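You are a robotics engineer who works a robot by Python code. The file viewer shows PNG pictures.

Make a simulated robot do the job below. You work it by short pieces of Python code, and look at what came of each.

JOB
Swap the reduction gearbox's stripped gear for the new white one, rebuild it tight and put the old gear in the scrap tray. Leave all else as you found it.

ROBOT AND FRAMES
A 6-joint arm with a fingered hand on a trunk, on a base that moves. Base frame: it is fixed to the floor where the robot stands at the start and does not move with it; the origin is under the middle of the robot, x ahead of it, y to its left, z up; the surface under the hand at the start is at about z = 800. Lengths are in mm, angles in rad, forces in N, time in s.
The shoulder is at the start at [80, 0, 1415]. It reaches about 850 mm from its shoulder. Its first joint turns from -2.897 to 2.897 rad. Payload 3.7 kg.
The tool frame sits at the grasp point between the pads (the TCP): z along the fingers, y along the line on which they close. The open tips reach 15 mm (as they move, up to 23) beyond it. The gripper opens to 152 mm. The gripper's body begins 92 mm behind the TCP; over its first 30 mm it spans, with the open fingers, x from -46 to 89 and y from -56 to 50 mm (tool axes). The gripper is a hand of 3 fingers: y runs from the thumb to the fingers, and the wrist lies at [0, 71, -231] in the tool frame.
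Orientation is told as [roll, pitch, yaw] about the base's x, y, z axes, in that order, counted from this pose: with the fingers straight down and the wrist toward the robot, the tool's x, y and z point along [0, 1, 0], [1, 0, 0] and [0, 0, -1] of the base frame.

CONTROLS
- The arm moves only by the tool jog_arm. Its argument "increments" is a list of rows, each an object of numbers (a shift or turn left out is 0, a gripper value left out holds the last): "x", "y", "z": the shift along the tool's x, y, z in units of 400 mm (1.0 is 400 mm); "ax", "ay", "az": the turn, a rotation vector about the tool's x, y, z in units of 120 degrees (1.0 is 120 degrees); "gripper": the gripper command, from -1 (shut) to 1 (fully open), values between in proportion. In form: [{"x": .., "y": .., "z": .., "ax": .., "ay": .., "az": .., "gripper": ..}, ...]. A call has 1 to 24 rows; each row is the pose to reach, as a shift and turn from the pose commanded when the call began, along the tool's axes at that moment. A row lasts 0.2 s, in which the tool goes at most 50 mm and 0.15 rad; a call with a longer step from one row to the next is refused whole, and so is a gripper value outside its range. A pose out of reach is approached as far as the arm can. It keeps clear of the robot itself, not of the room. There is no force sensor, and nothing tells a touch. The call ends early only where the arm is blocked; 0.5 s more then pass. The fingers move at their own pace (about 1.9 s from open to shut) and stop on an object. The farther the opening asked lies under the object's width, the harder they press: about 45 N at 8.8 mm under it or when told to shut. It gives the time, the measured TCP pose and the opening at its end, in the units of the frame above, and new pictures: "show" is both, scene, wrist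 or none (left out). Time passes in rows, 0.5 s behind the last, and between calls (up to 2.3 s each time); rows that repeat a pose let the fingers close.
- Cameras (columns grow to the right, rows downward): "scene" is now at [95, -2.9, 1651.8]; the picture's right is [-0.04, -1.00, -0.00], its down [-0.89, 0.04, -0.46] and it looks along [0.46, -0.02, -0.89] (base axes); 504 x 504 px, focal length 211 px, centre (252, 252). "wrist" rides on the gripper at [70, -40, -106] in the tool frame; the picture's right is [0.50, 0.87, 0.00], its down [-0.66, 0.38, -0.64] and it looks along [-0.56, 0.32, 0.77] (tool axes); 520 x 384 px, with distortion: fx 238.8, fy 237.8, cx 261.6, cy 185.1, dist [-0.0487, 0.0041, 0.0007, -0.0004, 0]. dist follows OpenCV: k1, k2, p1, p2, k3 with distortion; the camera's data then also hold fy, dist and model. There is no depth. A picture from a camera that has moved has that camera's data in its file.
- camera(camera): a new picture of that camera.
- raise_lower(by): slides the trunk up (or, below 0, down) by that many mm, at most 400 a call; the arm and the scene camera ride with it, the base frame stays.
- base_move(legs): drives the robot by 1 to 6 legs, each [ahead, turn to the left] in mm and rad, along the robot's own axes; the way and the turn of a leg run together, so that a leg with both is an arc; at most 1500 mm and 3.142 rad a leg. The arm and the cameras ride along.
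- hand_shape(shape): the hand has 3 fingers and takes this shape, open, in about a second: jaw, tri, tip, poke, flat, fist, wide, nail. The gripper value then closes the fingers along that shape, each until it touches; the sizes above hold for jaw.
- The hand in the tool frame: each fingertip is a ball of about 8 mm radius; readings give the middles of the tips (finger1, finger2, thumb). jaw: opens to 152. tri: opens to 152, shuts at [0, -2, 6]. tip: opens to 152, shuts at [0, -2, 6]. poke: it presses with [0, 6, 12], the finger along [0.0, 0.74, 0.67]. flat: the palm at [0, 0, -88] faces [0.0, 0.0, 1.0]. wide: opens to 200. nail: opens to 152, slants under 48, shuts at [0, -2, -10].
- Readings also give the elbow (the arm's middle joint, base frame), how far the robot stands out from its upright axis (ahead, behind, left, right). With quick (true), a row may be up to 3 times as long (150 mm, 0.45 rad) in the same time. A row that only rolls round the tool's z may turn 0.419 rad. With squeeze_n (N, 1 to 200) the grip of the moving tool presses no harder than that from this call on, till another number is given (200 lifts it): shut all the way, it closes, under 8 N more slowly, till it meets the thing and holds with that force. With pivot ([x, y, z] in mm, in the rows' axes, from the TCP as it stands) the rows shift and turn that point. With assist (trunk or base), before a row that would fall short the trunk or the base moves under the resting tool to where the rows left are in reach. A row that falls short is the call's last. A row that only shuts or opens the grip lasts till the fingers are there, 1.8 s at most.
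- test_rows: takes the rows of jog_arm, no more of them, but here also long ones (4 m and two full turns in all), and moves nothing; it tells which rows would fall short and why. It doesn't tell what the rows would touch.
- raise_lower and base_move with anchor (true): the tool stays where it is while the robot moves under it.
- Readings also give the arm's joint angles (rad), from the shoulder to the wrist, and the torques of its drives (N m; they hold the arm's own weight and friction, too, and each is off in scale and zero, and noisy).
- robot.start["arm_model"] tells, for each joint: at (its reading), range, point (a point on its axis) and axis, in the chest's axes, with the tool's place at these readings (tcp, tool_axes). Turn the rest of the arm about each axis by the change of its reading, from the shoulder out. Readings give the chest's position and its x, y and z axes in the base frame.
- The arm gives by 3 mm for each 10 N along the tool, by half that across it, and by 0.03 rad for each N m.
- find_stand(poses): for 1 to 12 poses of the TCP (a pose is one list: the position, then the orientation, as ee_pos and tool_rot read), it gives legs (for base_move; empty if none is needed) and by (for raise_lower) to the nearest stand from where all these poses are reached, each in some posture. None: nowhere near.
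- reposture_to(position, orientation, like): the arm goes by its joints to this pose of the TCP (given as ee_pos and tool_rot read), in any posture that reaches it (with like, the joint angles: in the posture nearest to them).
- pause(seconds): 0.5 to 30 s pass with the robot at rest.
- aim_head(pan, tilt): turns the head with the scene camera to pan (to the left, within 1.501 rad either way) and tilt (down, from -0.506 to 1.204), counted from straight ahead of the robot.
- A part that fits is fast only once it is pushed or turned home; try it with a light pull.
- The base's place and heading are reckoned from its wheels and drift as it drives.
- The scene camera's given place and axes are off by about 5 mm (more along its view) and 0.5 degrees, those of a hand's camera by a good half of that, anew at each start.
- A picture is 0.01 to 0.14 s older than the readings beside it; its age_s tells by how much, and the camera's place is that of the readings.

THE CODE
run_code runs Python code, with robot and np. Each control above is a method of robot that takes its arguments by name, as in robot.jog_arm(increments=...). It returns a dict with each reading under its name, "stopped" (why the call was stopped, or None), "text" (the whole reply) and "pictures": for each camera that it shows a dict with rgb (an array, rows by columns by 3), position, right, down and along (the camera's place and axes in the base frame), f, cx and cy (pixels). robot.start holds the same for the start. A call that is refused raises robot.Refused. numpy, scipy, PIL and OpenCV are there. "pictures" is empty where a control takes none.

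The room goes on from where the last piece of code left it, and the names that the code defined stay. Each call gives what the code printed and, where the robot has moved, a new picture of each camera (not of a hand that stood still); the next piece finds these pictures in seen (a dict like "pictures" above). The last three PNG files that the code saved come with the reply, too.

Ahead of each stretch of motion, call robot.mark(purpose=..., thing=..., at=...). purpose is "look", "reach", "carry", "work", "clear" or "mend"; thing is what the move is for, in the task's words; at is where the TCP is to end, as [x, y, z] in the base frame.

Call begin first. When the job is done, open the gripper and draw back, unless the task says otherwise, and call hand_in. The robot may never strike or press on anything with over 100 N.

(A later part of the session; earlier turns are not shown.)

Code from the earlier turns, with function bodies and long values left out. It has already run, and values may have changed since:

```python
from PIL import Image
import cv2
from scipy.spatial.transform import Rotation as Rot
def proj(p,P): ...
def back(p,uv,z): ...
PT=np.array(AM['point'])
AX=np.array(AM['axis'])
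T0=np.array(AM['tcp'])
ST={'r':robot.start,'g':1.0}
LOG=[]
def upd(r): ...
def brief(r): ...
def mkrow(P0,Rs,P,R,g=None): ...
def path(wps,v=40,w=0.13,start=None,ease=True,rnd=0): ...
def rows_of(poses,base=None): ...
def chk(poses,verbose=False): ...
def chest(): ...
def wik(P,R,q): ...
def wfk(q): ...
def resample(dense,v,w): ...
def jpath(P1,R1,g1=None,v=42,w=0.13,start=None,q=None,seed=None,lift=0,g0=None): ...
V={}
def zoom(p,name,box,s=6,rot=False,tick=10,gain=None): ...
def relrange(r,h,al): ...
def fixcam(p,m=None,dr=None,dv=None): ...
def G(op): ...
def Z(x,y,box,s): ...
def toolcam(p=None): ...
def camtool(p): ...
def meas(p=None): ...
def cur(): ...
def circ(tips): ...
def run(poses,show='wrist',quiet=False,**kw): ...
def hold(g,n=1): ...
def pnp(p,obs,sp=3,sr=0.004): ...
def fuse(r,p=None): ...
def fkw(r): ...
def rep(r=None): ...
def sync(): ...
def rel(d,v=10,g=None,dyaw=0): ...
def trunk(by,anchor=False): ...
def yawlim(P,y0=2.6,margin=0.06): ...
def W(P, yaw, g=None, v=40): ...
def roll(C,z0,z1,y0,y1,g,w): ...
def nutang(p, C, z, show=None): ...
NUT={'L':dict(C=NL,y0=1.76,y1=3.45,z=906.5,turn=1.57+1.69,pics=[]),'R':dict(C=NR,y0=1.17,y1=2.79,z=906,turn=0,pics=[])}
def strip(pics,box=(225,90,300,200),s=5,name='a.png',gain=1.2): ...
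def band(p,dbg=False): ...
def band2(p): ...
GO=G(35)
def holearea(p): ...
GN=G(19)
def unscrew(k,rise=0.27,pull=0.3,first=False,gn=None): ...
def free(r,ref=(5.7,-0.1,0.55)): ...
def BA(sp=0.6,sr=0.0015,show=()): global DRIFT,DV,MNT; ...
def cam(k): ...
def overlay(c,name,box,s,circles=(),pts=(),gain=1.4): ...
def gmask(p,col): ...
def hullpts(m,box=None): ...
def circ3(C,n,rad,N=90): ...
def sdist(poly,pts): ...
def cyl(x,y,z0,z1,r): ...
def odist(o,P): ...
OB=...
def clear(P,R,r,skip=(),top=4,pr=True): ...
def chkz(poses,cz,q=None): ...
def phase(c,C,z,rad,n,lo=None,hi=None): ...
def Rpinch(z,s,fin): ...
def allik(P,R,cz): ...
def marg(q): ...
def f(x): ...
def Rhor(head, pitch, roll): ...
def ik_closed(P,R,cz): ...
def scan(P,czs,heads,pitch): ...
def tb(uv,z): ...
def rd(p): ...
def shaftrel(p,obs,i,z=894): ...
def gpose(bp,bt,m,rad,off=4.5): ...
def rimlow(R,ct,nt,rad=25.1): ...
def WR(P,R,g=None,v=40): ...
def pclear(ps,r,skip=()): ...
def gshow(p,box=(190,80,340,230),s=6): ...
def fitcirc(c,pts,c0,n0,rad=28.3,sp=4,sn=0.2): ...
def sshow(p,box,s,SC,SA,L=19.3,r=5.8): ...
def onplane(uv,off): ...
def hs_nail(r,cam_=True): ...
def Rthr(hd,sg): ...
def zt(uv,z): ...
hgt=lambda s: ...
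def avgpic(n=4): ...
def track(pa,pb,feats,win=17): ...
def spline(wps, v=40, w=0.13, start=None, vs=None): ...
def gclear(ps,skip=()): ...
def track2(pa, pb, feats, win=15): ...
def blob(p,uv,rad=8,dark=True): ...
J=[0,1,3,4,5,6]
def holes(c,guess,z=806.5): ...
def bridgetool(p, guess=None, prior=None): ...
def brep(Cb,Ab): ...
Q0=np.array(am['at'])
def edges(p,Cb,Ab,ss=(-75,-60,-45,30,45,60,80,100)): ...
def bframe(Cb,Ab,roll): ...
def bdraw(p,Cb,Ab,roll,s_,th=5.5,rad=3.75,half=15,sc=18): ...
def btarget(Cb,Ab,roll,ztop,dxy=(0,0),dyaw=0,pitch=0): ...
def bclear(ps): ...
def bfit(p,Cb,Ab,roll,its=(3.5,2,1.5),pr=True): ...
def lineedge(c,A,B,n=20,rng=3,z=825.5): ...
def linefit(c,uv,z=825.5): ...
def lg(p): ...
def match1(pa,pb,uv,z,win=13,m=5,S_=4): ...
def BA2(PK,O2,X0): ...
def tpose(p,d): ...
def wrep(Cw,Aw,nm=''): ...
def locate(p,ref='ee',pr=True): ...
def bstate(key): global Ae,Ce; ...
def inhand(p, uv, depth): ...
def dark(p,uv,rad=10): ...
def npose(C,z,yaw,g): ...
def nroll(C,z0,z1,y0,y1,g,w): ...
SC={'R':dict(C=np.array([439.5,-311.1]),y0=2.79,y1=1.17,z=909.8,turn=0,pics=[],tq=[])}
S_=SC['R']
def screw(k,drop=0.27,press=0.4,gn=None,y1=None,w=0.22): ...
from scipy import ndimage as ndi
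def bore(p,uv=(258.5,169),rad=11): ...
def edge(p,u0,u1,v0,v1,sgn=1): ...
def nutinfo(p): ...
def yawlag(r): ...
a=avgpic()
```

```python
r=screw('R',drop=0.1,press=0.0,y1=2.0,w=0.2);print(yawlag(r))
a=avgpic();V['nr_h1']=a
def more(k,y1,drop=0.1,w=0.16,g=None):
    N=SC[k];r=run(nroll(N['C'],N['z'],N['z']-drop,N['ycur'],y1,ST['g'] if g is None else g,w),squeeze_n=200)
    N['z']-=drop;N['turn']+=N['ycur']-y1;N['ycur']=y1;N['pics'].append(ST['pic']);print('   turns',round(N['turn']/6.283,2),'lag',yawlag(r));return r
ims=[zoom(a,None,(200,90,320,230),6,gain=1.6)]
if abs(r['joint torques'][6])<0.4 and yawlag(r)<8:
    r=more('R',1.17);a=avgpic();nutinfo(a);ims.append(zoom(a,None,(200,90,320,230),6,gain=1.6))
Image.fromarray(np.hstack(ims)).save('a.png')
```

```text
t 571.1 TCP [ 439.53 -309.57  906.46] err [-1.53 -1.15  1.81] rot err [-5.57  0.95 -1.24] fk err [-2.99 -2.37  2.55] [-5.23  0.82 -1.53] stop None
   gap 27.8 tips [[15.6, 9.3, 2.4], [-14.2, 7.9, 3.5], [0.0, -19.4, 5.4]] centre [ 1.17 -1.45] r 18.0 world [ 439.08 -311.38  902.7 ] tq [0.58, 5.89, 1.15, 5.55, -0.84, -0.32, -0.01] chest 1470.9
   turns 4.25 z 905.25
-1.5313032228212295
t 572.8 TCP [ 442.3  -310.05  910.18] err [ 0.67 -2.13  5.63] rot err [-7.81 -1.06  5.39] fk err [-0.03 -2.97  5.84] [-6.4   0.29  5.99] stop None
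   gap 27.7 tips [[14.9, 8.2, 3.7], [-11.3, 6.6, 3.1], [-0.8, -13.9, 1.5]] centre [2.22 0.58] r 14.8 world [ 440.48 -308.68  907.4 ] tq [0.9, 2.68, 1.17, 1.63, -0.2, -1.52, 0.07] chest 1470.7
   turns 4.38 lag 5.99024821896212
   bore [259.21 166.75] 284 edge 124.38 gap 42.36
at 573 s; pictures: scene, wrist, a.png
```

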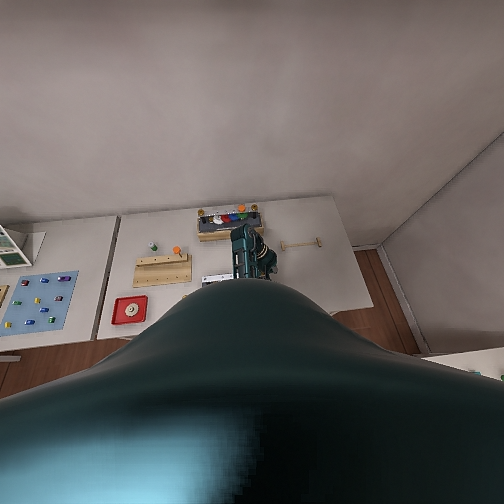

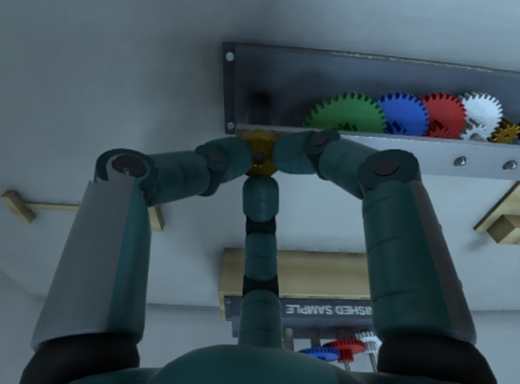

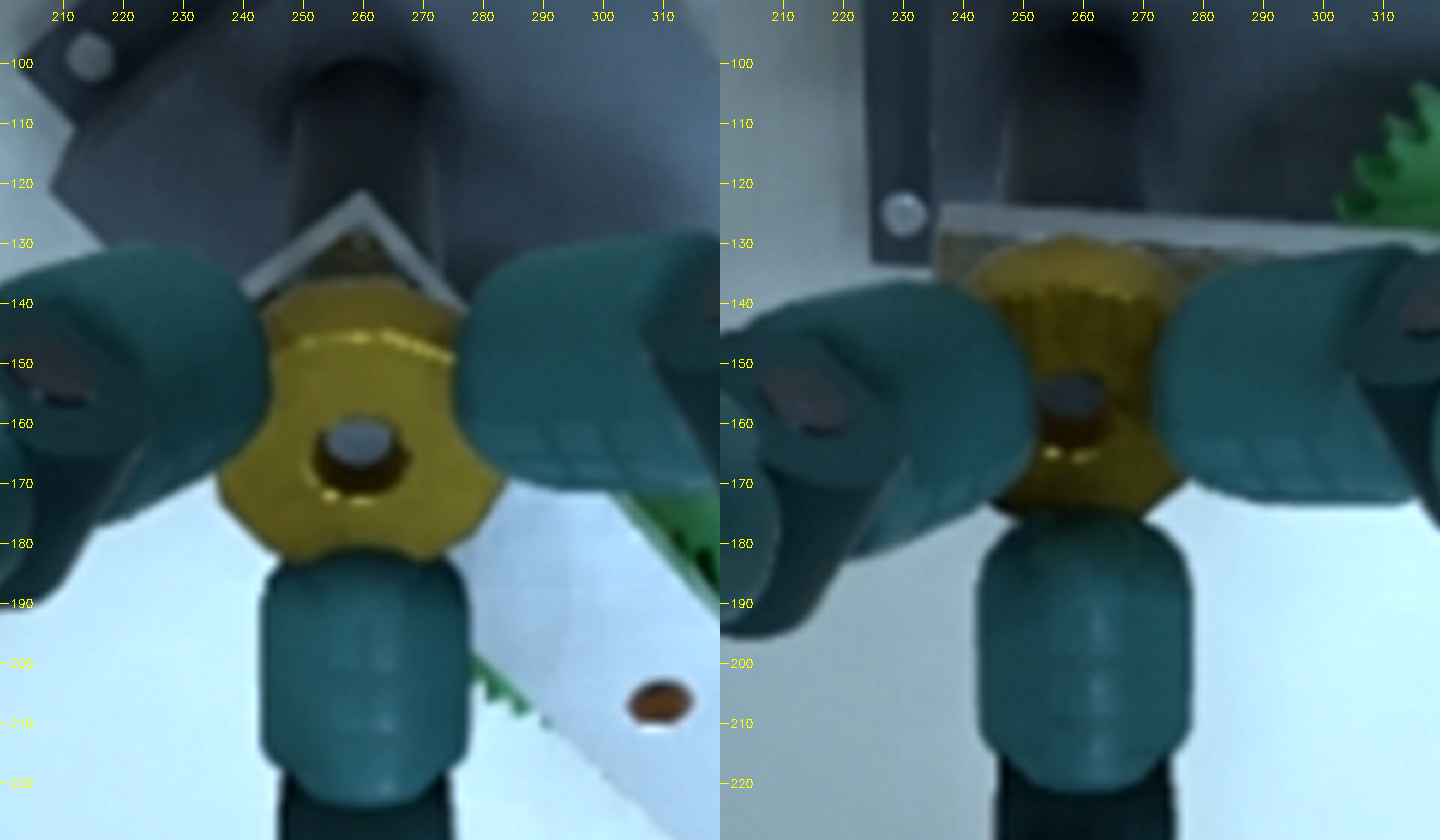

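```python
C=S_['C']
ps=[npose(C,906.8,1.17,GO)]+hold(GO)[:0]
ps=[npose(C,906.8,1.17,GO),npose(C,906.8,1.17,GO),npose(C,906.2,1.5,GO),npose(C,904.0,1.83,GO),npose(C,904.0,1.83,GO)]
ps=[npose(C,906.8,1.17,ST['g']),npose(C,906.8,1.17,GO),npose(C,906.2,1.5,GO),npose(C,904.0,1.83,GO)]
try:
    r=run(ps,squeeze_n=200)
except robot.Refused as e: print('refused',e)
a=avgpic();V['nr_t0']=a
zoom(a,'a.png',(190,90,330,230),7,gain=1.6);
```

```text
refused row 4 steps farther than a row can; nothing moved
at 573 s; pictures: scene, wrist, a.png
```

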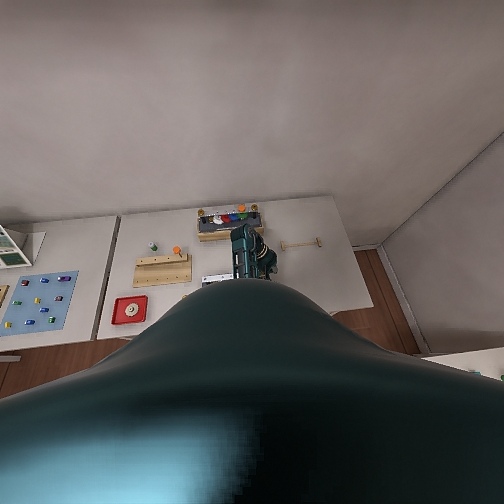

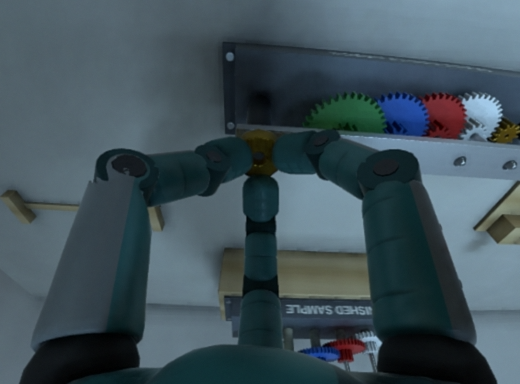

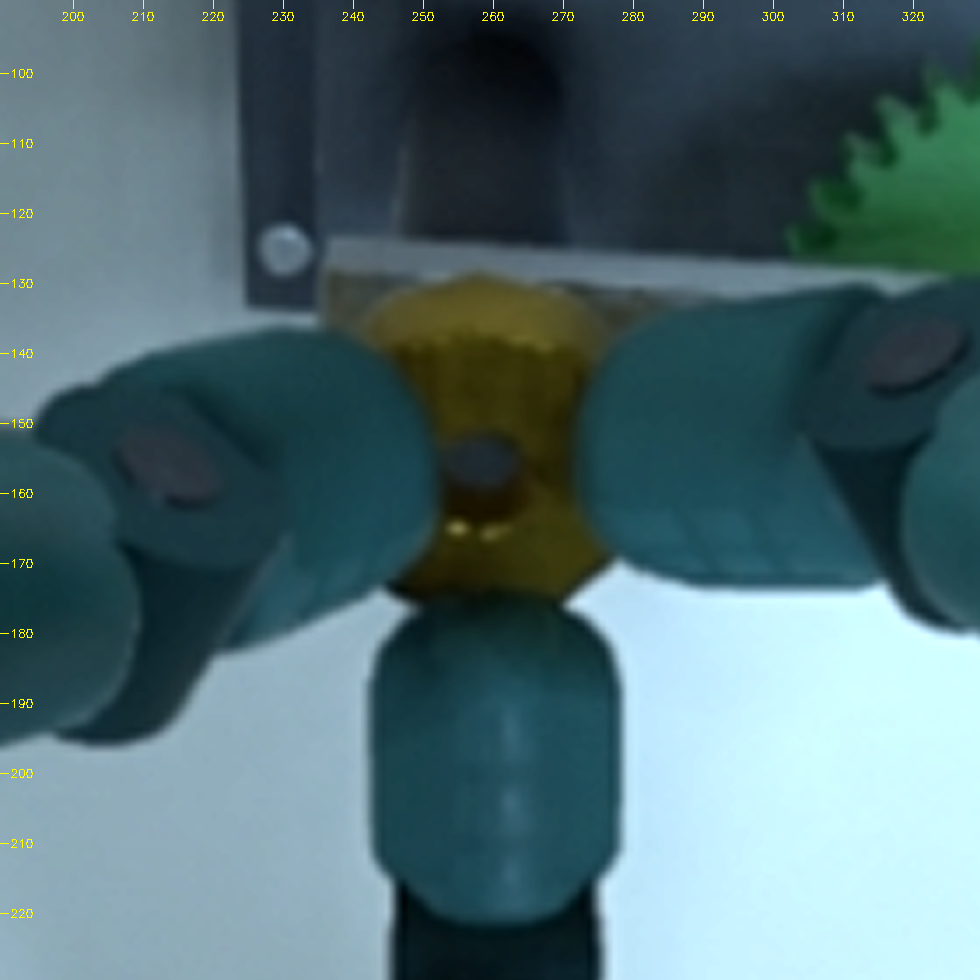

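```python
ps=[npose(C,906.6,1.17,ST['g']),npose(C,906.6,1.17,GO),npose(C,906.2,1.43,GO),npose(C,905.5,1.69,GO),npose(C,904.0,1.83,GO)]
r=run(ps,squeeze_n=200)
a=avgpic();V['nr_t0']=a
zoom(a,'a.png',(190,90,330,230),7,gain=1.6);
```

```text
t 574.9 TCP [ 438.09 -309.92  906.11] err [-3.05 -1.64  2.71] rot err [-5.86  7.5  -3.44] fk err [-3.39 -2.29  2.38] [-6.69  9.64 -4.49] stop None
   gap 34.5 tips [[23.0, 12.2, 7.1], [-23.0, 12.6, 5.5], [-0.3, -25.9, 6.0]] centre [-0.11  0.16] r 26.1 world [ 438.12 -309.76  899.91] tq [0.39, 5.58, 1.4, 5.31, -0.55, 0.23, 0.1] chest 1470.5
at 575 s; pictures: scene, wrist, a.png
```

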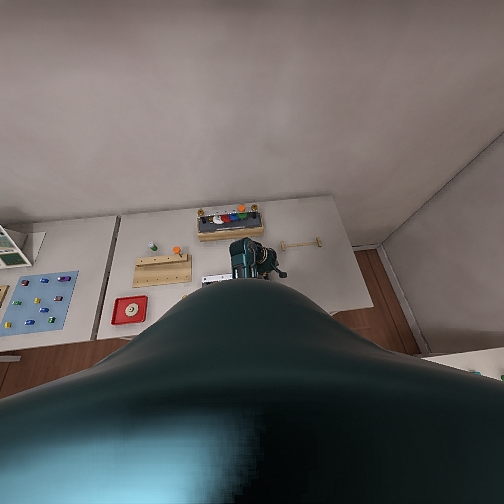

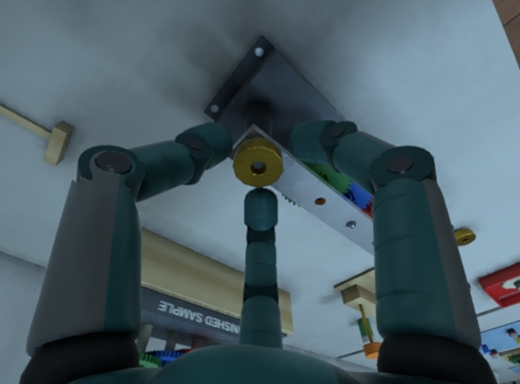

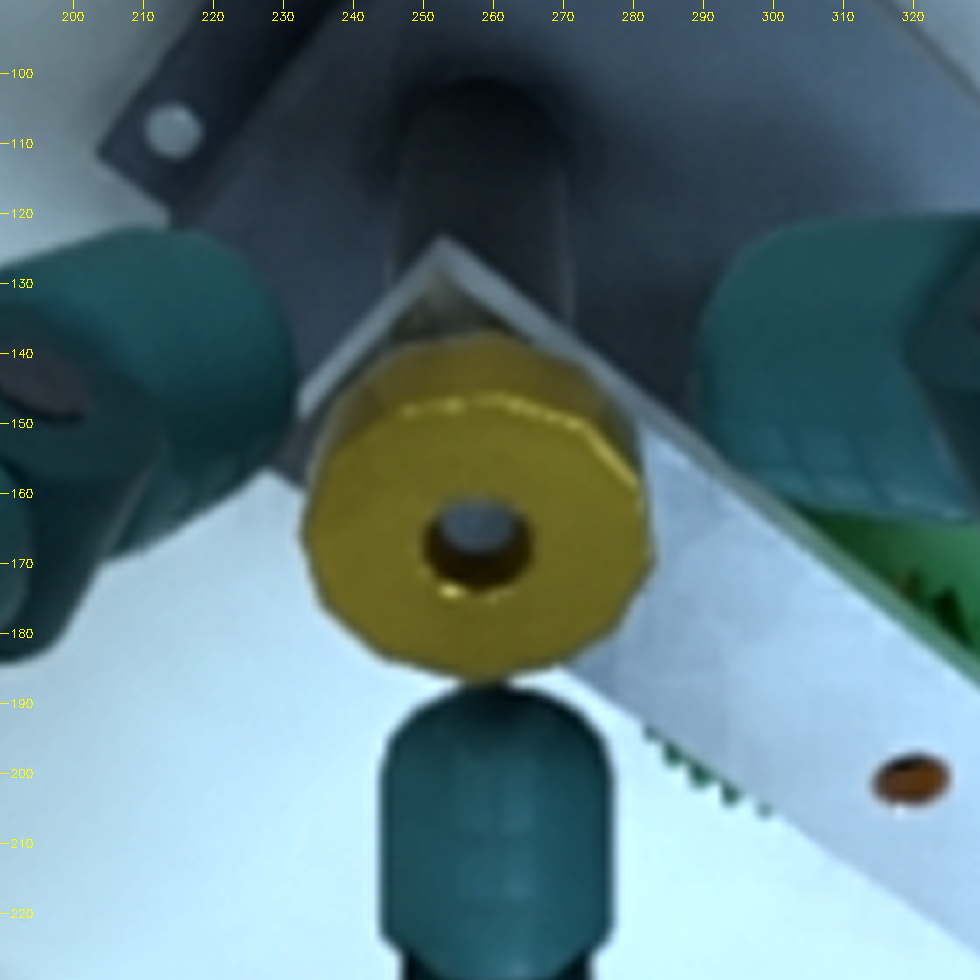

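```python
GT=G(17)
ps=[npose(C,902.3,1.83,GO),npose(C,902.3,1.83,GT)]
r=run(ps,squeeze_n=200);b=avgpic();V['nr_t1']=b
ps=nroll(C,902.3,902.2,1.83,1.58,GT,0.085)
r=run(ps,squeeze_n=200);print(yawlag(r));a=avgpic();V['nr_t2']=a
Image.fromarray(np.hstack([zoom(b,None,(200,90,320,230),6,gain=1.6),zoom(a,None,(200,90,320,230),6,gain=1.6)])).save('a.png')
```

```text
t 576.4 TCP [ 440.96 -311.93  902.65] err [-0.18 -3.65  0.95] rot err [  1.98  -5.2  -12.88] fk err [-1.44 -3.08  2.26] [  0.11  -5.93 -10.17] stop None
   gap 25.1 tips [[16.2, 10.0, 4.5], [-17.3, 10.2, 5.7], [0.2, -17.2, 4.5]] centre [-0.6   1.58] r 18.8 world [ 441.19 -310.23  897.76] tq [-0.93, 5.54, 1.31, 4.61, 0.17, -0.79, -0.64] chest 1470.9
t 577.5 TCP [ 438.28 -313.83  902.88] err [-3.01 -5.73  1.28] rot err [-4.16 -3.88  0.98] fk err [-2.95 -4.64  1.94] [-6.8  -3.81  0.73] stop None
   gap 24.9 tips [[15.6, 8.7, 4.8], [-16.7, 9.8, 5.6], [0.0, -15.4, 4.0]] centre [-0.79  2.21] r 17.6 world [ 439.08 -311.62  898.09] tq [-2.62, 7.72, 1.22, 5.14, 1.01, -0.37, 0.03] chest 1470.4
0.7296251546457065
at 577 s; pictures: scene, wrist, a.png
```

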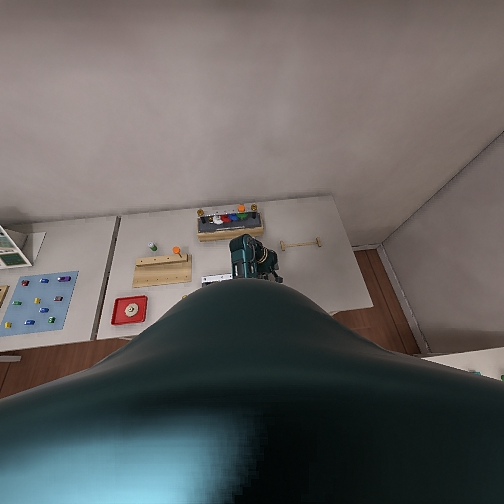

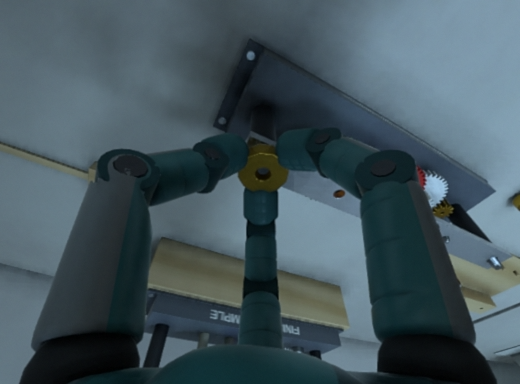

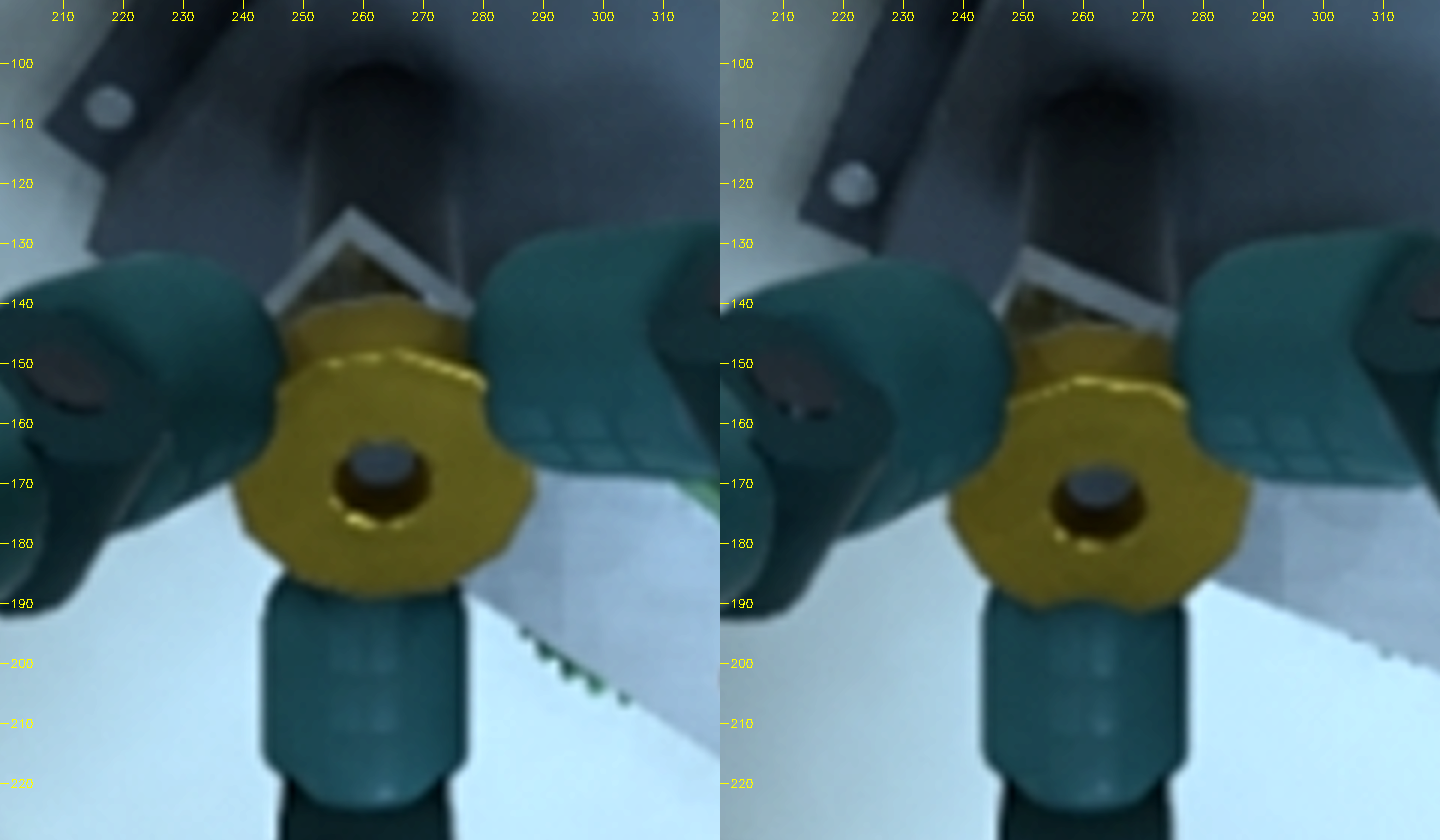

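```python
def rectn(p,uv,zt=902.4,h=18,s=14):
    c=fixcam(p);x=back(c,uv,zt)
    gx,gy=np.meshgrid(np.arange(-h*s,h*s)/s,np.arange(-h*s,h*s)/s)
    X=np.c_[x[0]-gy.ravel(),x[1]-gx.ravel(),np.full(gx.size,zt)];u=proj(c,X).astype(np.float32)
    im=cv2.remap(np.ascontiguousarray(p['rgb']),u[:,0].reshape(gx.shape),u[:,1].reshape(gx.shape),cv2.INTER_CUBIC)
    im=np.clip(im*1.9,0,255).astype(np.uint8)
    for k in range(12):
        an=k*np.pi/6;cv2.line(im,(int(h*s+14.5*s*np.cos(an)),int(h*s+14.5*s*np.sin(an))),(int(h*s+17*s*np.cos(an)),int(h*s+17*s*np.sin(an))),(255,0,255),1)
    return im
ims=[rectn(V['nr_h1'],(259.6,165.3)),rectn(V['nr_t0'],(257.8,167.3)),rectn(V['nr_t1'],(263.2,169.5)),rectn(V['nr_t2'],(262.5,173.3))]
Image.fromarray(np.vstack([np.hstack(ims[:2]),np.hstack(ims[2:])])).save('a.png')
```

```text
at 577 s; pictures: a.png
```

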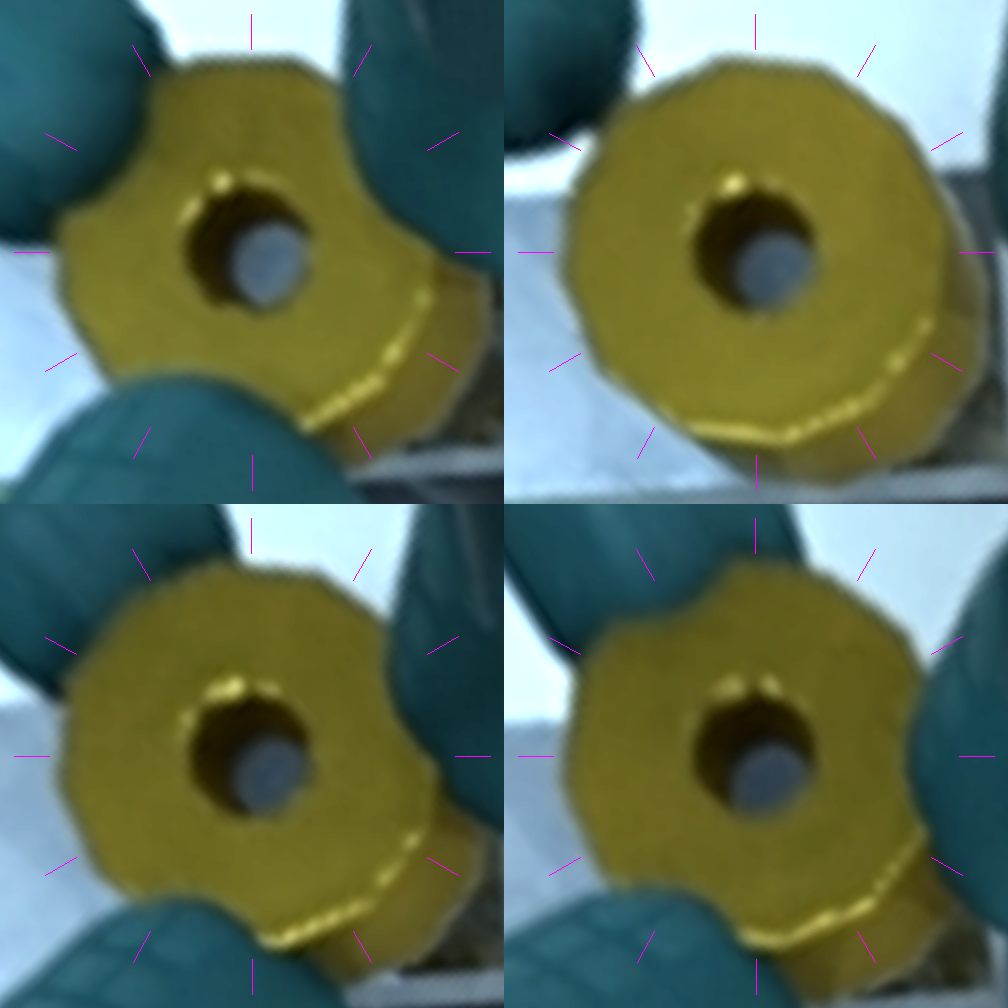

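```python
def fkall(q):
    R=np.eye(3);t=np.zeros(3);pts=[];axs=[];Rs=[]
    for i in J:
        a=AX[i]/np.linalg.norm(AX[i]);pts.append(R@PT[i]+t);axs.append(R@a)
        Ri=Rot.from_rotvec(a*(q[i]-Q0[i])).as_matrix();t=t+R@(PT[i]-Ri@PT[i]);R=R@Ri;Rs.append(R)
    return R@T0+t,np.array(pts),np.array(axs),Rs
def gfeat(q,i):
    p,pts,axs,Rs=fkall(q);zz=np.array([0,0,1.])
    return np.r_[1,np.concatenate([np.cross(Rs[j].T,zz)@axs[i] for j in range(i,6)])]
LQ=[r_ for r_ in LOG if 'joint torques' in r_ and 'joint angles' in r_];print(len(LQ),J)
GM=[]
for i in range(6):
    A_=np.array([gfeat(np.array(r_['joint angles']),i) for r_ in LQ]);y_=np.array([r_['joint torques'][J[i]] for r_ in LQ]);w_=np.ones(len(y_))
    for it in range(30):
        c_=np.linalg.solve((A_.T*w_)@A_+1e-3*np.eye(A_.shape[1]),(A_.T*w_)@y_);e_=y_-A_@c_;s_=1.48*np.median(np.abs(e_));w_=1/(1+(e_/s_)**2)
    GM.append((c_,s_));print(i,round(s_,3))
def wrench(r,pr=True):
    q=np.array(r['joint angles']);p,pts,axs,Rs=fkall(q)
    e=np.array([r['joint torques'][J[i]]-gfeat(q,i)@GM[i][0] for i in range(6)]);sg=np.array([g_[1] for g_ in GM])
    Jt=np.c_[np.cross(axs,(p-pts)/1000),axs]
    pri=np.array([30,30,30,0.5,0.5,2.0]);A_=np.vstack([Jt/sg[:,None],np.diag(1/pri)]);w=np.linalg.lstsq(A_,np.r_[e/sg,np.zeros(6)],rcond=None)[0]
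    if pr:print('   hand exerts F',w[:3].round(1),'M',w[3:].round(2))
    return w
for r_ in LOG[-26:]:
    print(r_['time_s'],end='');wrench(r_)
```

```text
213 [0, 1, 3, 4, 5, 6]
0 0.335
1 0.629
2 0.342
3 0.09
4 0.127
5 0.054
482.1   hand exerts F [-0.5  0.   0.2] M [-0.02 -0.03 -0.08]
483.4   hand exerts F [-0.6  0.8  0.2] M [-0.22 -0.08 -0.08]
484.8   hand exerts F [ 0.9 -0.  -0.8] M [-0.06  0.15 -0.12]
487.3   hand exerts F [ 2.3 -0.9 -5.4] M [0.09 0.19 0.03]
488.8   hand exerts F [ 3.2 -0.2 -6.1] M [-0.12 -0.06 -0.06]
490.9   hand exerts F [ 0.7  0.7 -1. ] M [-0.18  0.09 -0.07]
496.5   hand exerts F [-0.4  2.   4.9] M [-0.1  -0.18  0.05]
501.6   hand exerts F [-1.2  2.6  2. ] M [-0.47  0.28 -0.08]
506.5   hand exerts F [0.2 2.  1.8] M [ 0.07  0.33 -0.06]
511.6   hand exerts F [1.  0.6 0.7] M [ 0.2   0.31 -0.  ]
516.7   hand exerts F [-1.8  1.2  3.1] M [ 0.04  0.08 -0.05]
521.6   hand exerts F [-1.   0.8  1.4] M [ 0.22  0.35 -0.08]
526.5   hand exerts F [0.4 0.5 2. ] M [-0.15  0.09  0.11]
531.7   hand exerts F [-2.5  3.2  3.3] M [-0.48 -0.02 -0.02]
536.8   hand exerts F [-3.6  2.   3.8] M [-0.28 -0.06 -0.01]
541.9   hand exerts F [ 0.4  3.1 -1. ] M [-0.43  0.15  0.04]
546.8   hand exerts F [-1.2  2.8  1.6] M [-0.28  0.02 -0.01]
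551.9   hand exerts F [-0.8  1.9  1.2] M [ 0.09  0.36 -0.15]
556.8   hand exerts F [0.2 2.8 2.2] M [-0.36  0.25 -0.08]
561.7   hand exerts F [0.6 2.2 1.7] M [ 0.03  0.2  -0.15]
567.0   hand exerts F [ 1.  -1.   1.5] M [ 0.04  0.33 -0.04]
571.1   hand exerts F [-1.5  0.3  2.7] M [-0.2   0.19 -0.27]
572.8   hand exerts F [-4.7  0.5 -8.2] M [-0.45  0.15 -0.54]
574.9   hand exerts F [-1.  -0.2 -0.3] M [-0.05 -0.31  0.08]
576.4   hand exerts F [-3.   3.7  2.9] M [-0.07  0.55  0.22]
577.5   hand exerts F [0.2 9.1 1.8] M [-0.47  0.32 -0.19]
at 577 s; pictures: none, as the robot has not moved
```

```python
print([(k,np.round(camtool(v)[0]).tolist()) for k,v in V.items() if isinstance(v,dict) and 'dist' in v][:40])
for i,r_ in enumerate(LOG):
    if 'ee_pos' in r_ and abs(r_['ee_pos'][2]-907)<5 and (np.hypot(r_['ee_pos'][0]-439,r_['ee_pos'][1]+311)<6 or np.hypot(r_['ee_pos'][0]-425,r_['ee_pos'][1]+76)<6) and r_['time_s']<400:
        print(i,r_['time_s'],r_['ee_pos'],r_['tool_rot'][2],r_['finger_gap'],'wrist' in r_['pictures'],end='');wrench(r_)
```

```text
[('i', [435.0, -257.0, 925.0]), ('j', [434.0, -256.0, 945.0]), ('k', [435.0, -256.0, 994.0]), ('l', [560.0, 49.0, 1010.0]), ('m', [561.0, 48.0, 961.0]), ('n', [560.0, 46.0, 931.0]), ('o', [563.0, 48.0, 915.0]), ('p', [562.0, 49.0, 907.0]), ('q', [562.0, 49.0, 907.0]), ('r', [423.0, -80.0, 930.0]), ('s', [425.0, -77.0, 907.0]), ('t', [425.0, -76.0, 905.0]), ('u', [426.0, -75.0, 906.0]), ('v0', [425.0, -78.0, 907.0]), ('v1', [425.0, -78.0, 905.0]), ('v2', [426.0, -76.0, 906.0]), ('v3', [424.0, -77.0, 906.0]), ('w0', [425.0, -75.0, 913.0]), ('w1', [424.0, -75.0, 935.0]), ('x0', [371.0, 23.0, 817.0]), ('x1', [372.0, 22.0, 816.0]), ('x2', [372.0, 22.0, 816.0]), ('y', [439.0, -310.0, 932.0]), ('z', [439.0, -311.0, 907.0]), ('aa',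 [438.0, -310.0, 936.0]), ('ab', [536.0, -323.0, 816.0]), ('ac', [536.0, -322.0, 815.0]), ('ad', [439.0, -193.0, 927.0]), ('ae', [439.0, -193.0, 894.0]), ('af', [440.0, -193.0, 894.0]), ('ag', [439.0, -194.0, 900.0]), ('ah', [440.0, -193.0, 932.0]), ('ai', [440.0, -193.0, 931.0]), ('aj', [425.0, -275.0, 935.0]), ('ak', [433.0, -219.0, 877.0]), ('al', [435.0, -219.0, 876.0]), ('am', [434.0, -219.0, 884.0]), ('an', [435.0, -220.0, 934.0]), ('ao', [368.0, -455.0, 822.0]), ('ap', [368.0, -455.0, 823.0])]
15 62.1 [425.2, -77.7, 907.3] 1.856 41.2 True   hand exerts F [ 0.7 -0.6 -0.9] M [0.06 0.03 0.06]
16 63.5 [425.6, -77.0, 905.5] 1.856 21.5 True   hand exerts F [-3.9  0.   3.8] M [ 0.05 -0.34  0.1 ]
17 65.5 [424.8, -75.7, 906.3] -2.862 21.5 True   hand exerts F [-0.7 -1.7  0.1] M [-0.13  0.08  0.03]
18 67.1 [424.2, -78.3, 907.6] -2.865 36.6 True   hand exerts F [ 1.4  0.5 -3.2] M [-0.06  0.18 -0.02]
19 68.7 [424.5, -78.7, 905.8] 1.761 36.6 True   hand exerts F [ 0.3  0.9 -1.7] M [-0.48 -0.06 -0.  ]
20 71.8 [425.6, -77.0, 906.2] -2.831 20.8 True   hand exerts F [-4.5  0.4 -1. ] M [-0.26 -0.3  -0.21]
21 72.9 [424.0, -77.4, 905.7] -2.833 39.3 True   hand exerts F [ 1.8  1.  -4.3] M [-0.19  0.14 -0.01]
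22 76.9 [425.7, -75.7, 904.4] -2.83 22.0 True   hand exerts F [-1.4 -1.2 -1.5] M [-0.1  -0.13  0.04]
23 82.4 [425.2, -78.8, 906.8] -2.827 23.9 True   hand exerts F [-1.4  2.8 -0.3] M [ 0.25 -0.05  0.21]
24 87.7 [425.3, -76.8, 908.2] -2.833 25.5 True   hand exerts F [ 4.   1.8 -1.6] M [ 0.35 -0.12  0.17]
25 92.8 [423.0, -75.5, 907.8] -2.829 23.9 True   hand exerts F [ 3.7 -3.2 -1.5] M [ 0.31 -0.05  0.16]
26 98.3 [423.1, -76.0, 908.2] -2.832 24.1 True   hand exerts F [ 4.7 -3.4 -2. ] M [0.32 0.24 0.21]
27 103.3 [424.0, -74.8, 908.5] -2.832 25.2 True   hand exerts F [ 2.7 -1.6 -3.1] M [-0.14 -0.27 -0.05]
28 108.6 [424.4, -76.8, 909.4] -2.831 27.6 True   hand exerts F [ 7.   1.8 -1.6] M [-0.23  0.03  0.05]
29 113.1 [423.8, -74.9, 907.8] -2.828 27.6 True   hand exerts F [ 4.2 -4.2 -1.2] M [ 0.27 -0.04  0.14]
30 117.6 [421.0, -78.2, 908.6] -2.83 28.9 True   hand exerts F [ 9.2  2.3 -2.8] M [0.09 0.16 0.12]
31 122.3 [425.2, -77.0, 907.9] -2.83 29.3 True   hand exerts F [ 5.3  3.6 -1.3] M [0.12 0.36 0.16]
32 126.6 [423.2, -74.9, 908.2] -2.83 27.4 True   hand exerts F [ 6.9 -3.5 -3.8] M [-0.07  0.28  0.09]
33 131.1 [420.6, -77.3, 908.6] -2.834 26.7 True   hand exerts F [ 6.4 -0.8 -2.7] M [ 0.1  -0.09  0.03]
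34 135.6 [424.0, -77.4, 909.4] -2.828 26.0 True   hand exerts F [5.1 1.5 1.7] M [ 0.32 -0.07  0.23]
35 140.5 [422.4, -76.9, 907.7] -2.828 25.3 True   hand exerts F [ 5.9  0.7 -2.8] M [0.32 0.11 0.16]
36 145.6 [424.2, -75.3, 911.6] -2.827 25.7 True   hand exerts F [ 1.  -0.5 -3.5] M [0.21 0.09 0.04]
43 159.0 [438.1, -311.3, 907.3] 1.176 34.8 True   hand exerts F [ 0.1 -0.2 -0.6] M [-0.18  0.03  0.11]
44 162.0 [437.7, -310.6, 907.4] 2.796 26.1 True   hand exerts F [ 4.9 -0.7 -2. ] M [ 0.03 -0.17  0.12]
45 166.9 [438.5, -311.8, 906.2] 2.796 25.4 True   hand exerts F [ 3.7 -1.1 -1.6] M [ 0.3  -0.22  0.24]
46 172.0 [438.4, -312.0, 906.4] 2.79 24.2 True   hand exerts F [ 5.1 -1.8 -2.7] M [ 0.43 -0.22  0.23]
47 177.2 [438.5, -311.4, 907.9] 2.794 25.4 True   hand exerts F [ 5.7 -1.7 -2.9] M [0.32 0.26 0.12]
48 182.4 [438.7, -311.7, 908.4] 2.792 24.7 True   hand exerts F [ 3.2  0.7 -0.3] M [-0.23 -0.12 -0.06]
49 187.7 [438.2, -311.7, 907.9] 2.797 26.4 True   hand exerts F [ 4.8 -1.6 -0.8] M [ 0.12 -0.13  0.16]
50 192.8 [437.4, -311.2, 909.1] 2.794 24.8 True   hand exerts F [ 4.6 -1.1 -2.9] M [ 0.24 -0.14  0.22]
51 197.9 [438.4, -312.8, 908.0] 2.797 24.5 True   hand exerts F [ 3.3 -1.8 -1.3] M [ 0.29 -0.1   0.15]
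52 203.3 [438.0, -312.2, 909.3] 2.797 25.5 True   hand exerts F [ 5.9 -0.4 -3.2] M [-0.32  0.45 -0.08]
53 208.8 [437.2, -313.0, 909.5] 2.791 25.3 True   hand exerts F [ 1.4  1.1 -1.4] M [-0.42 -0.19 -0.16]
54 214.1 [436.8, -312.1, 908.8] 2.791 25.8 True   hand exerts F [4.4 0.5 0.6] M [-0.18 -0.38  0.13]
55 219.9 [438.3, -312.4, 909.8] 2.787 24.2 True   hand exerts F [-0.6 -0.2  0.7] M [-0.1  -0.12  0.04]
56 224.8 [437.9, -311.3, 910.8] 2.795 26.9 True   hand exerts F [ 4.6  0.7 -2.2] M [ 0.29 -0.01  0.2 ]
57 229.3 [438.1, -313.5, 910.8] 2.798 28.2 True   hand exerts F [ 6.   0.1 -1.4] M [ 0.33 -0.3   0.22]
58 234.4 [438.0, -310.7, 909.9] 2.792 26.2 True   hand exerts F [1.6 1.2 1.3] M [ 0.37 -0.3   0.23]
59 239.5 [437.4, -312.7, 911.9] 2.79 23.1 True   hand exerts F [ 2.4  0.1 -1.2] M [ 0.51 -0.22  0.27]
at 577 s; pictures: none, as the robot has not moved
```

```python
p0=V['z'];b0,_=bore(p0,(258,165));print(b0,camtool(p0)[0])
ims=[rectn(p0,b0),rectn(V['nr_t0'],(257.8,167.3))]
top=np.hstack(ims)
bot=np.hstack([zoom(p0,None,(223,125,295,197),7,gain=1.8),zoom(V['nr_t0'],None,(223,125,295,197),7,gain=1.8)])
Image.fromarray(np.vstack([top,bot])).save('a.png')
Image.fromarray(np.hstack([zoom(p0,None,(200,90,320,230),6,gain=1.6),zoom(S_['pics'][-3],None,(200,90,320,230),6,gain=1.6)])).save('b.png')
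```

```text
[258.89 167.74] [ 438.62 -310.74  907.08]
at 577 s; pictures: a.png, b.png
```

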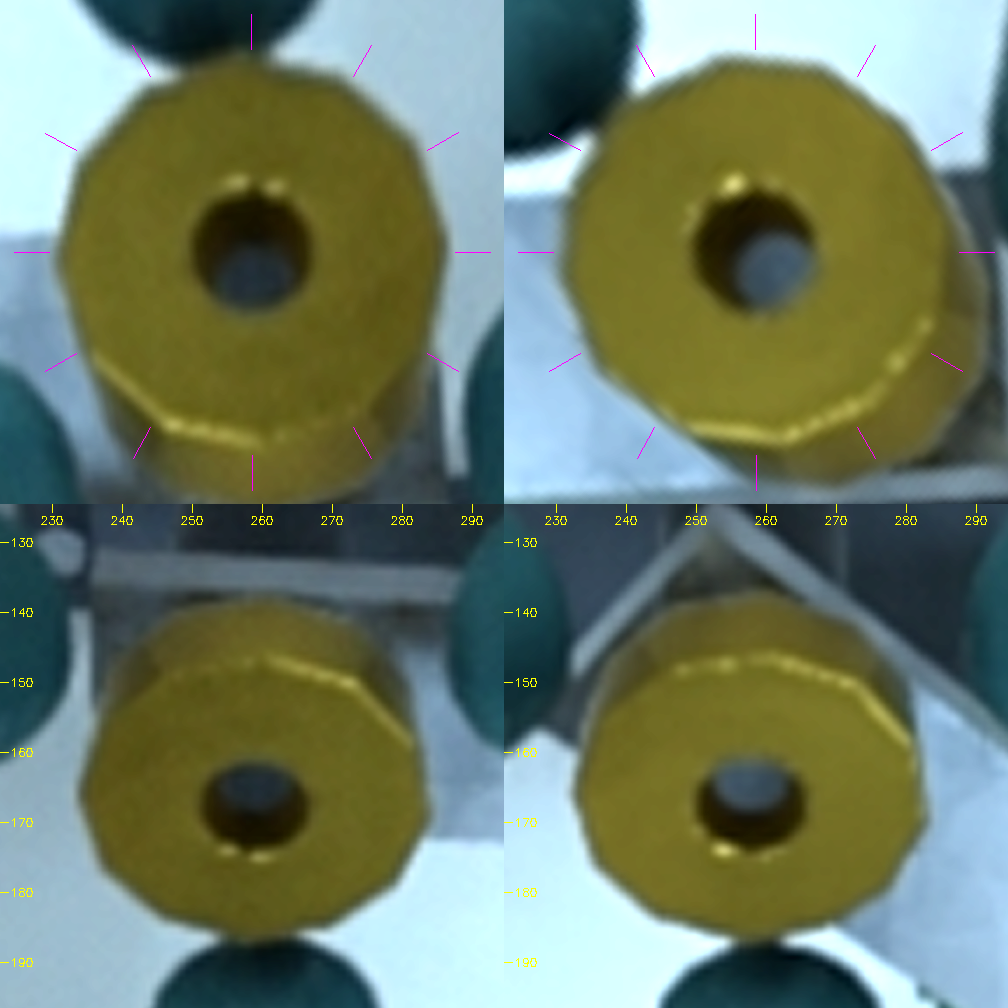

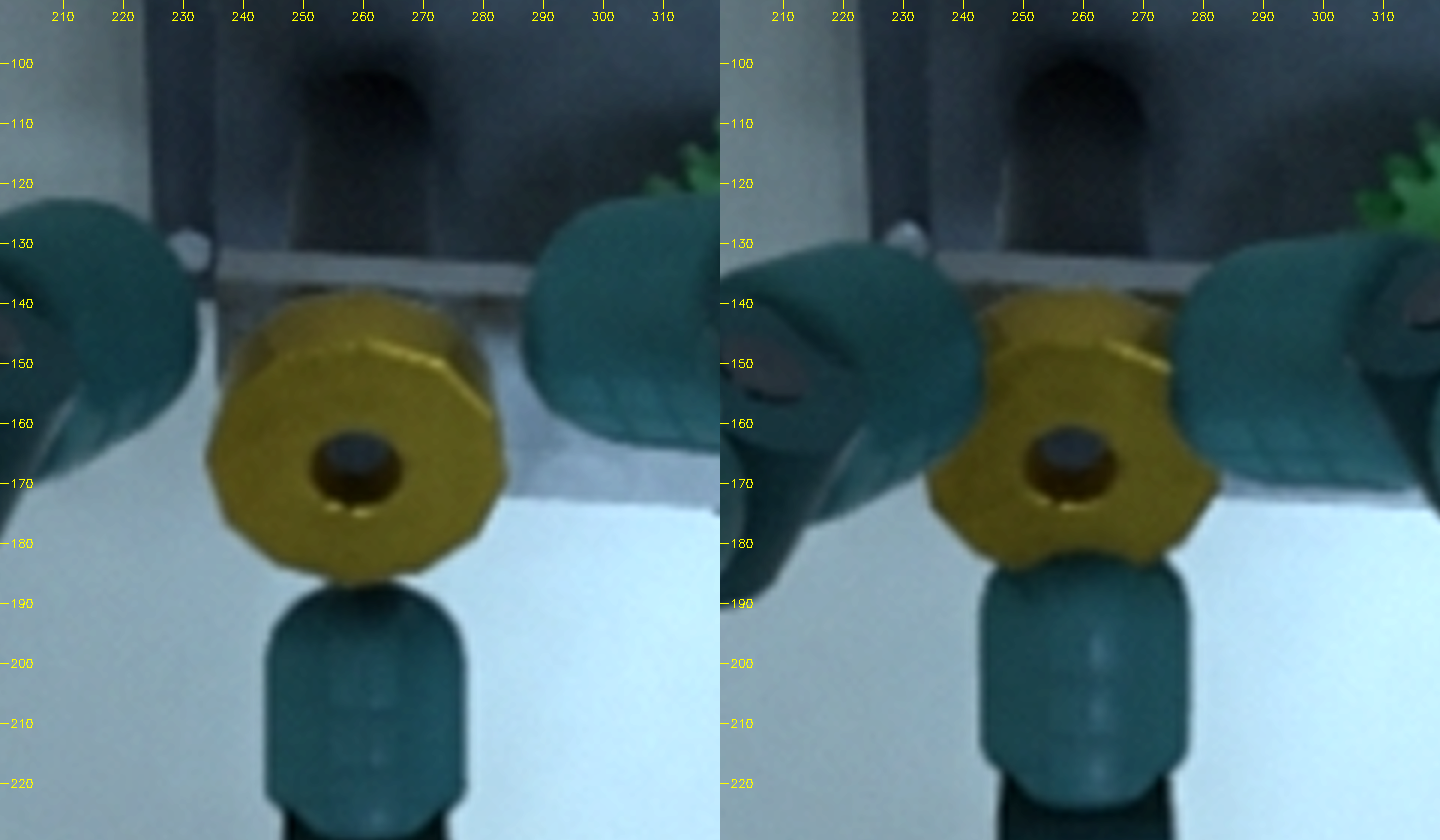

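```python
OB['nutR']=('c',439.3,-311.1,890,902.5,13.7)
robot.mark(purpose='clear',thing='right nut',at=[439,-305,925])
P,R=cur();yc=1.58
up=[(P+[0,0,0.8],R,ST['g']),(P+[0,0,0.8],R,GO)]
up=[(P,R,GO)]
r=run(up,squeeze_n=200,quiet=True,show='none')
robot.mark(purpose='reach',thing='left nut',at=[372.3,21.8,836])
wps=[W([439,-311,925],1.62,GO,14),W([432,-270,945],1.9,G(38),40),W([405,-120,945],2.75,G(38),45),W([378,0,900],3.35,G(38),35),W([372.3,21.5,860],3.45,G(38),20),W([372.3,21.5,836],3.45,G(38),8)]
ps=spline(wps,vs=[8,16,40,46,36,20,7],w=0.14)
print(len(ps),chk(ps)[:2],pclear(ps[2:],27,skip=('table',)))
r=run(ps,squeeze_n=200)
a=avgpic();V['nl0']=a
Image.fromarray(np.hstack([zoom(a,None,(190,80,330,230),5,gain=1.6),zoom(V['x2'],None,(190,80,330,230),5,gain=1.6)])).save('a.png')
```

```text
19 ([], np.float64(0.12)) (16, (11.3, 'nutL', 'f20.0.0'))
t 583.6 TCP [372.82  21.36 836.18] err [-1.88 -2.44  0.78] rot err [-1.11  3.52 -3.51] fk err [-2.1  -2.28  2.42] [ 0.04  3.38 -4.34] stop None
   gap 37.9 tips [[24.3, 13.8, 6.1], [-23.5, 13.8, 6.3], [0.4, -26.4, 6.4]] centre [0.4 0.8] r 27.2 world [372.17  20.75 829.91] tq [0.39, 7.08, 1.29, 5.8, -0.17, 0.49, 0.01] chest 1471.4
at 584 s; pictures: scene, wrist, a.png
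```

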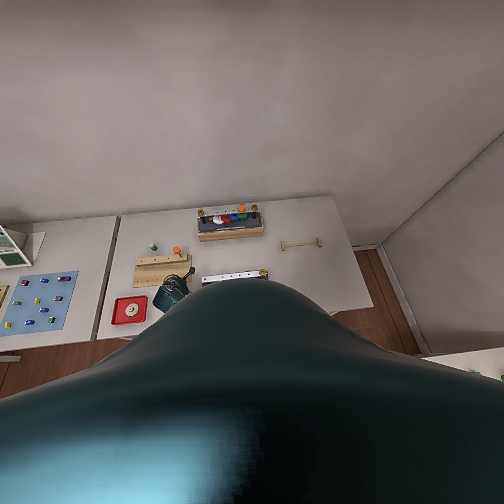

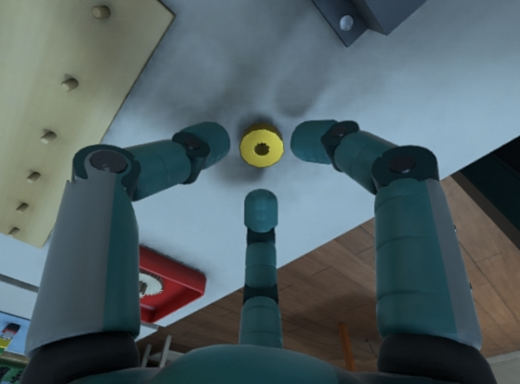

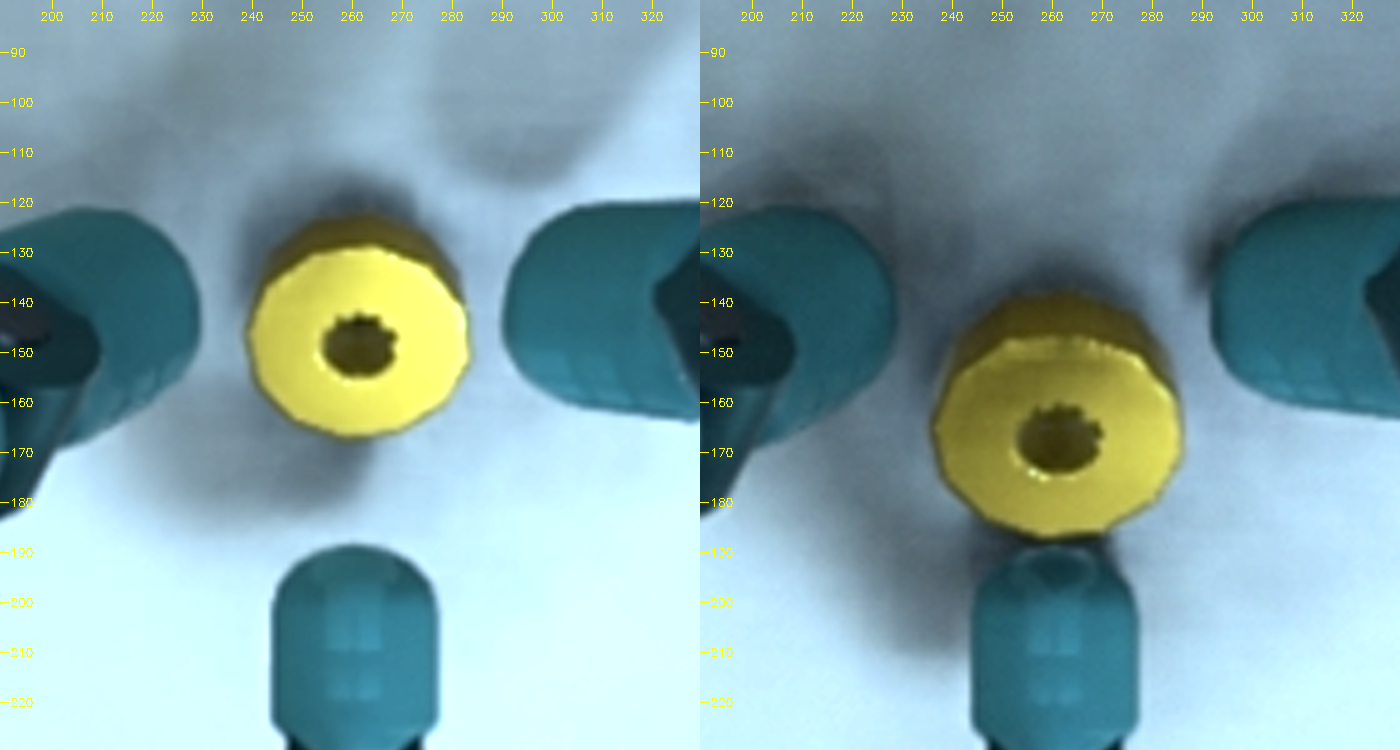

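```python
c=fixcam(a);x=back(c,(261.3,148.8),812.5);P,R=camtool(a);print('nut',x,'TCP',P)
x2=back(fixcam(V['x2']),(261.3,167.4),812.5);print('nut then',x2,camtool(V['x2'])[0])
# wanted: nut at in-hand offset as in a centred grip
want=x[:2]-(R@np.array([-1.0,-0.7,0]))[:2];d=np.r_[want-P[:2],815.7-P[2]];print(d)
ref=NUT['L']['off'][1];print(camtool(ref)[0],NUT['L']['off'][0][0],bore(ref)[0])
```

```text
nut [372.13  21.16 812.5 ] TCP [372.82  21.36 836.18]
nut then [371.87  21.77 812.5 ] [372.2   22.42 815.85]
[ -1.05  -1.36 -20.48]
[424.51 -74.9  911.27] [425.2  -73.7  910.65] [262.09 168.79]
at 584 s; pictures: none, as the robot has not moved
```

```python
robot.mark(purpose='reach',thing='left nut',at=[372.1,20.7,815.7])
P,R=cur();d=np.array([-0.7,-0.7,-20.5])
ps=path([(P+d*[1,1,0.45],R,None,10),(P+d*[1,1,0.8],R,None,8),(P+d,R,None,5)])
ps+=[(ps[-1][0],R,GN)]
r=run(ps,squeeze_n=200);wrench(r)
a=avgpic();V['nl1']=a;print(bore(a)[0])
Image.fromarray(np.hstack([zoom(a,None,(200,90,320,230),6,gain=1.6),zoom(ref,None,(200,90,320,230),6,gain=1.6)])).save('a.png')
Image.fromarray(ref['rgb']).resize((1040,768),Image.BICUBIC).save('b.png')
```

```text
t 585.8 TCP [371.84  20.95 815.57] err [-2.16 -2.15  0.67] rot err [-0.6   3.69 -3.35] fk err [-3.35 -3.38  1.07] [-3.36  4.35 -2.72] stop None
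   gap 25.0 tips [[16.1, 8.9, 6.5], [-16.0, 9.4, 4.9], [0.1, -17.9, 4.9]] centre [-0.09  0.39] r 18.3 world [371.45  20.93 810.13] tq [0.1, 7.25, 1.2, 5.27, -0.23, 0.43, 0.04] chest 1471.4
   hand exerts F [-0.5  0.3  0.9] M [-0.06 -0.01  0.03]
[262.35 170.57]
at 586 s; pictures: scene, wrist, a.png, b.png
```

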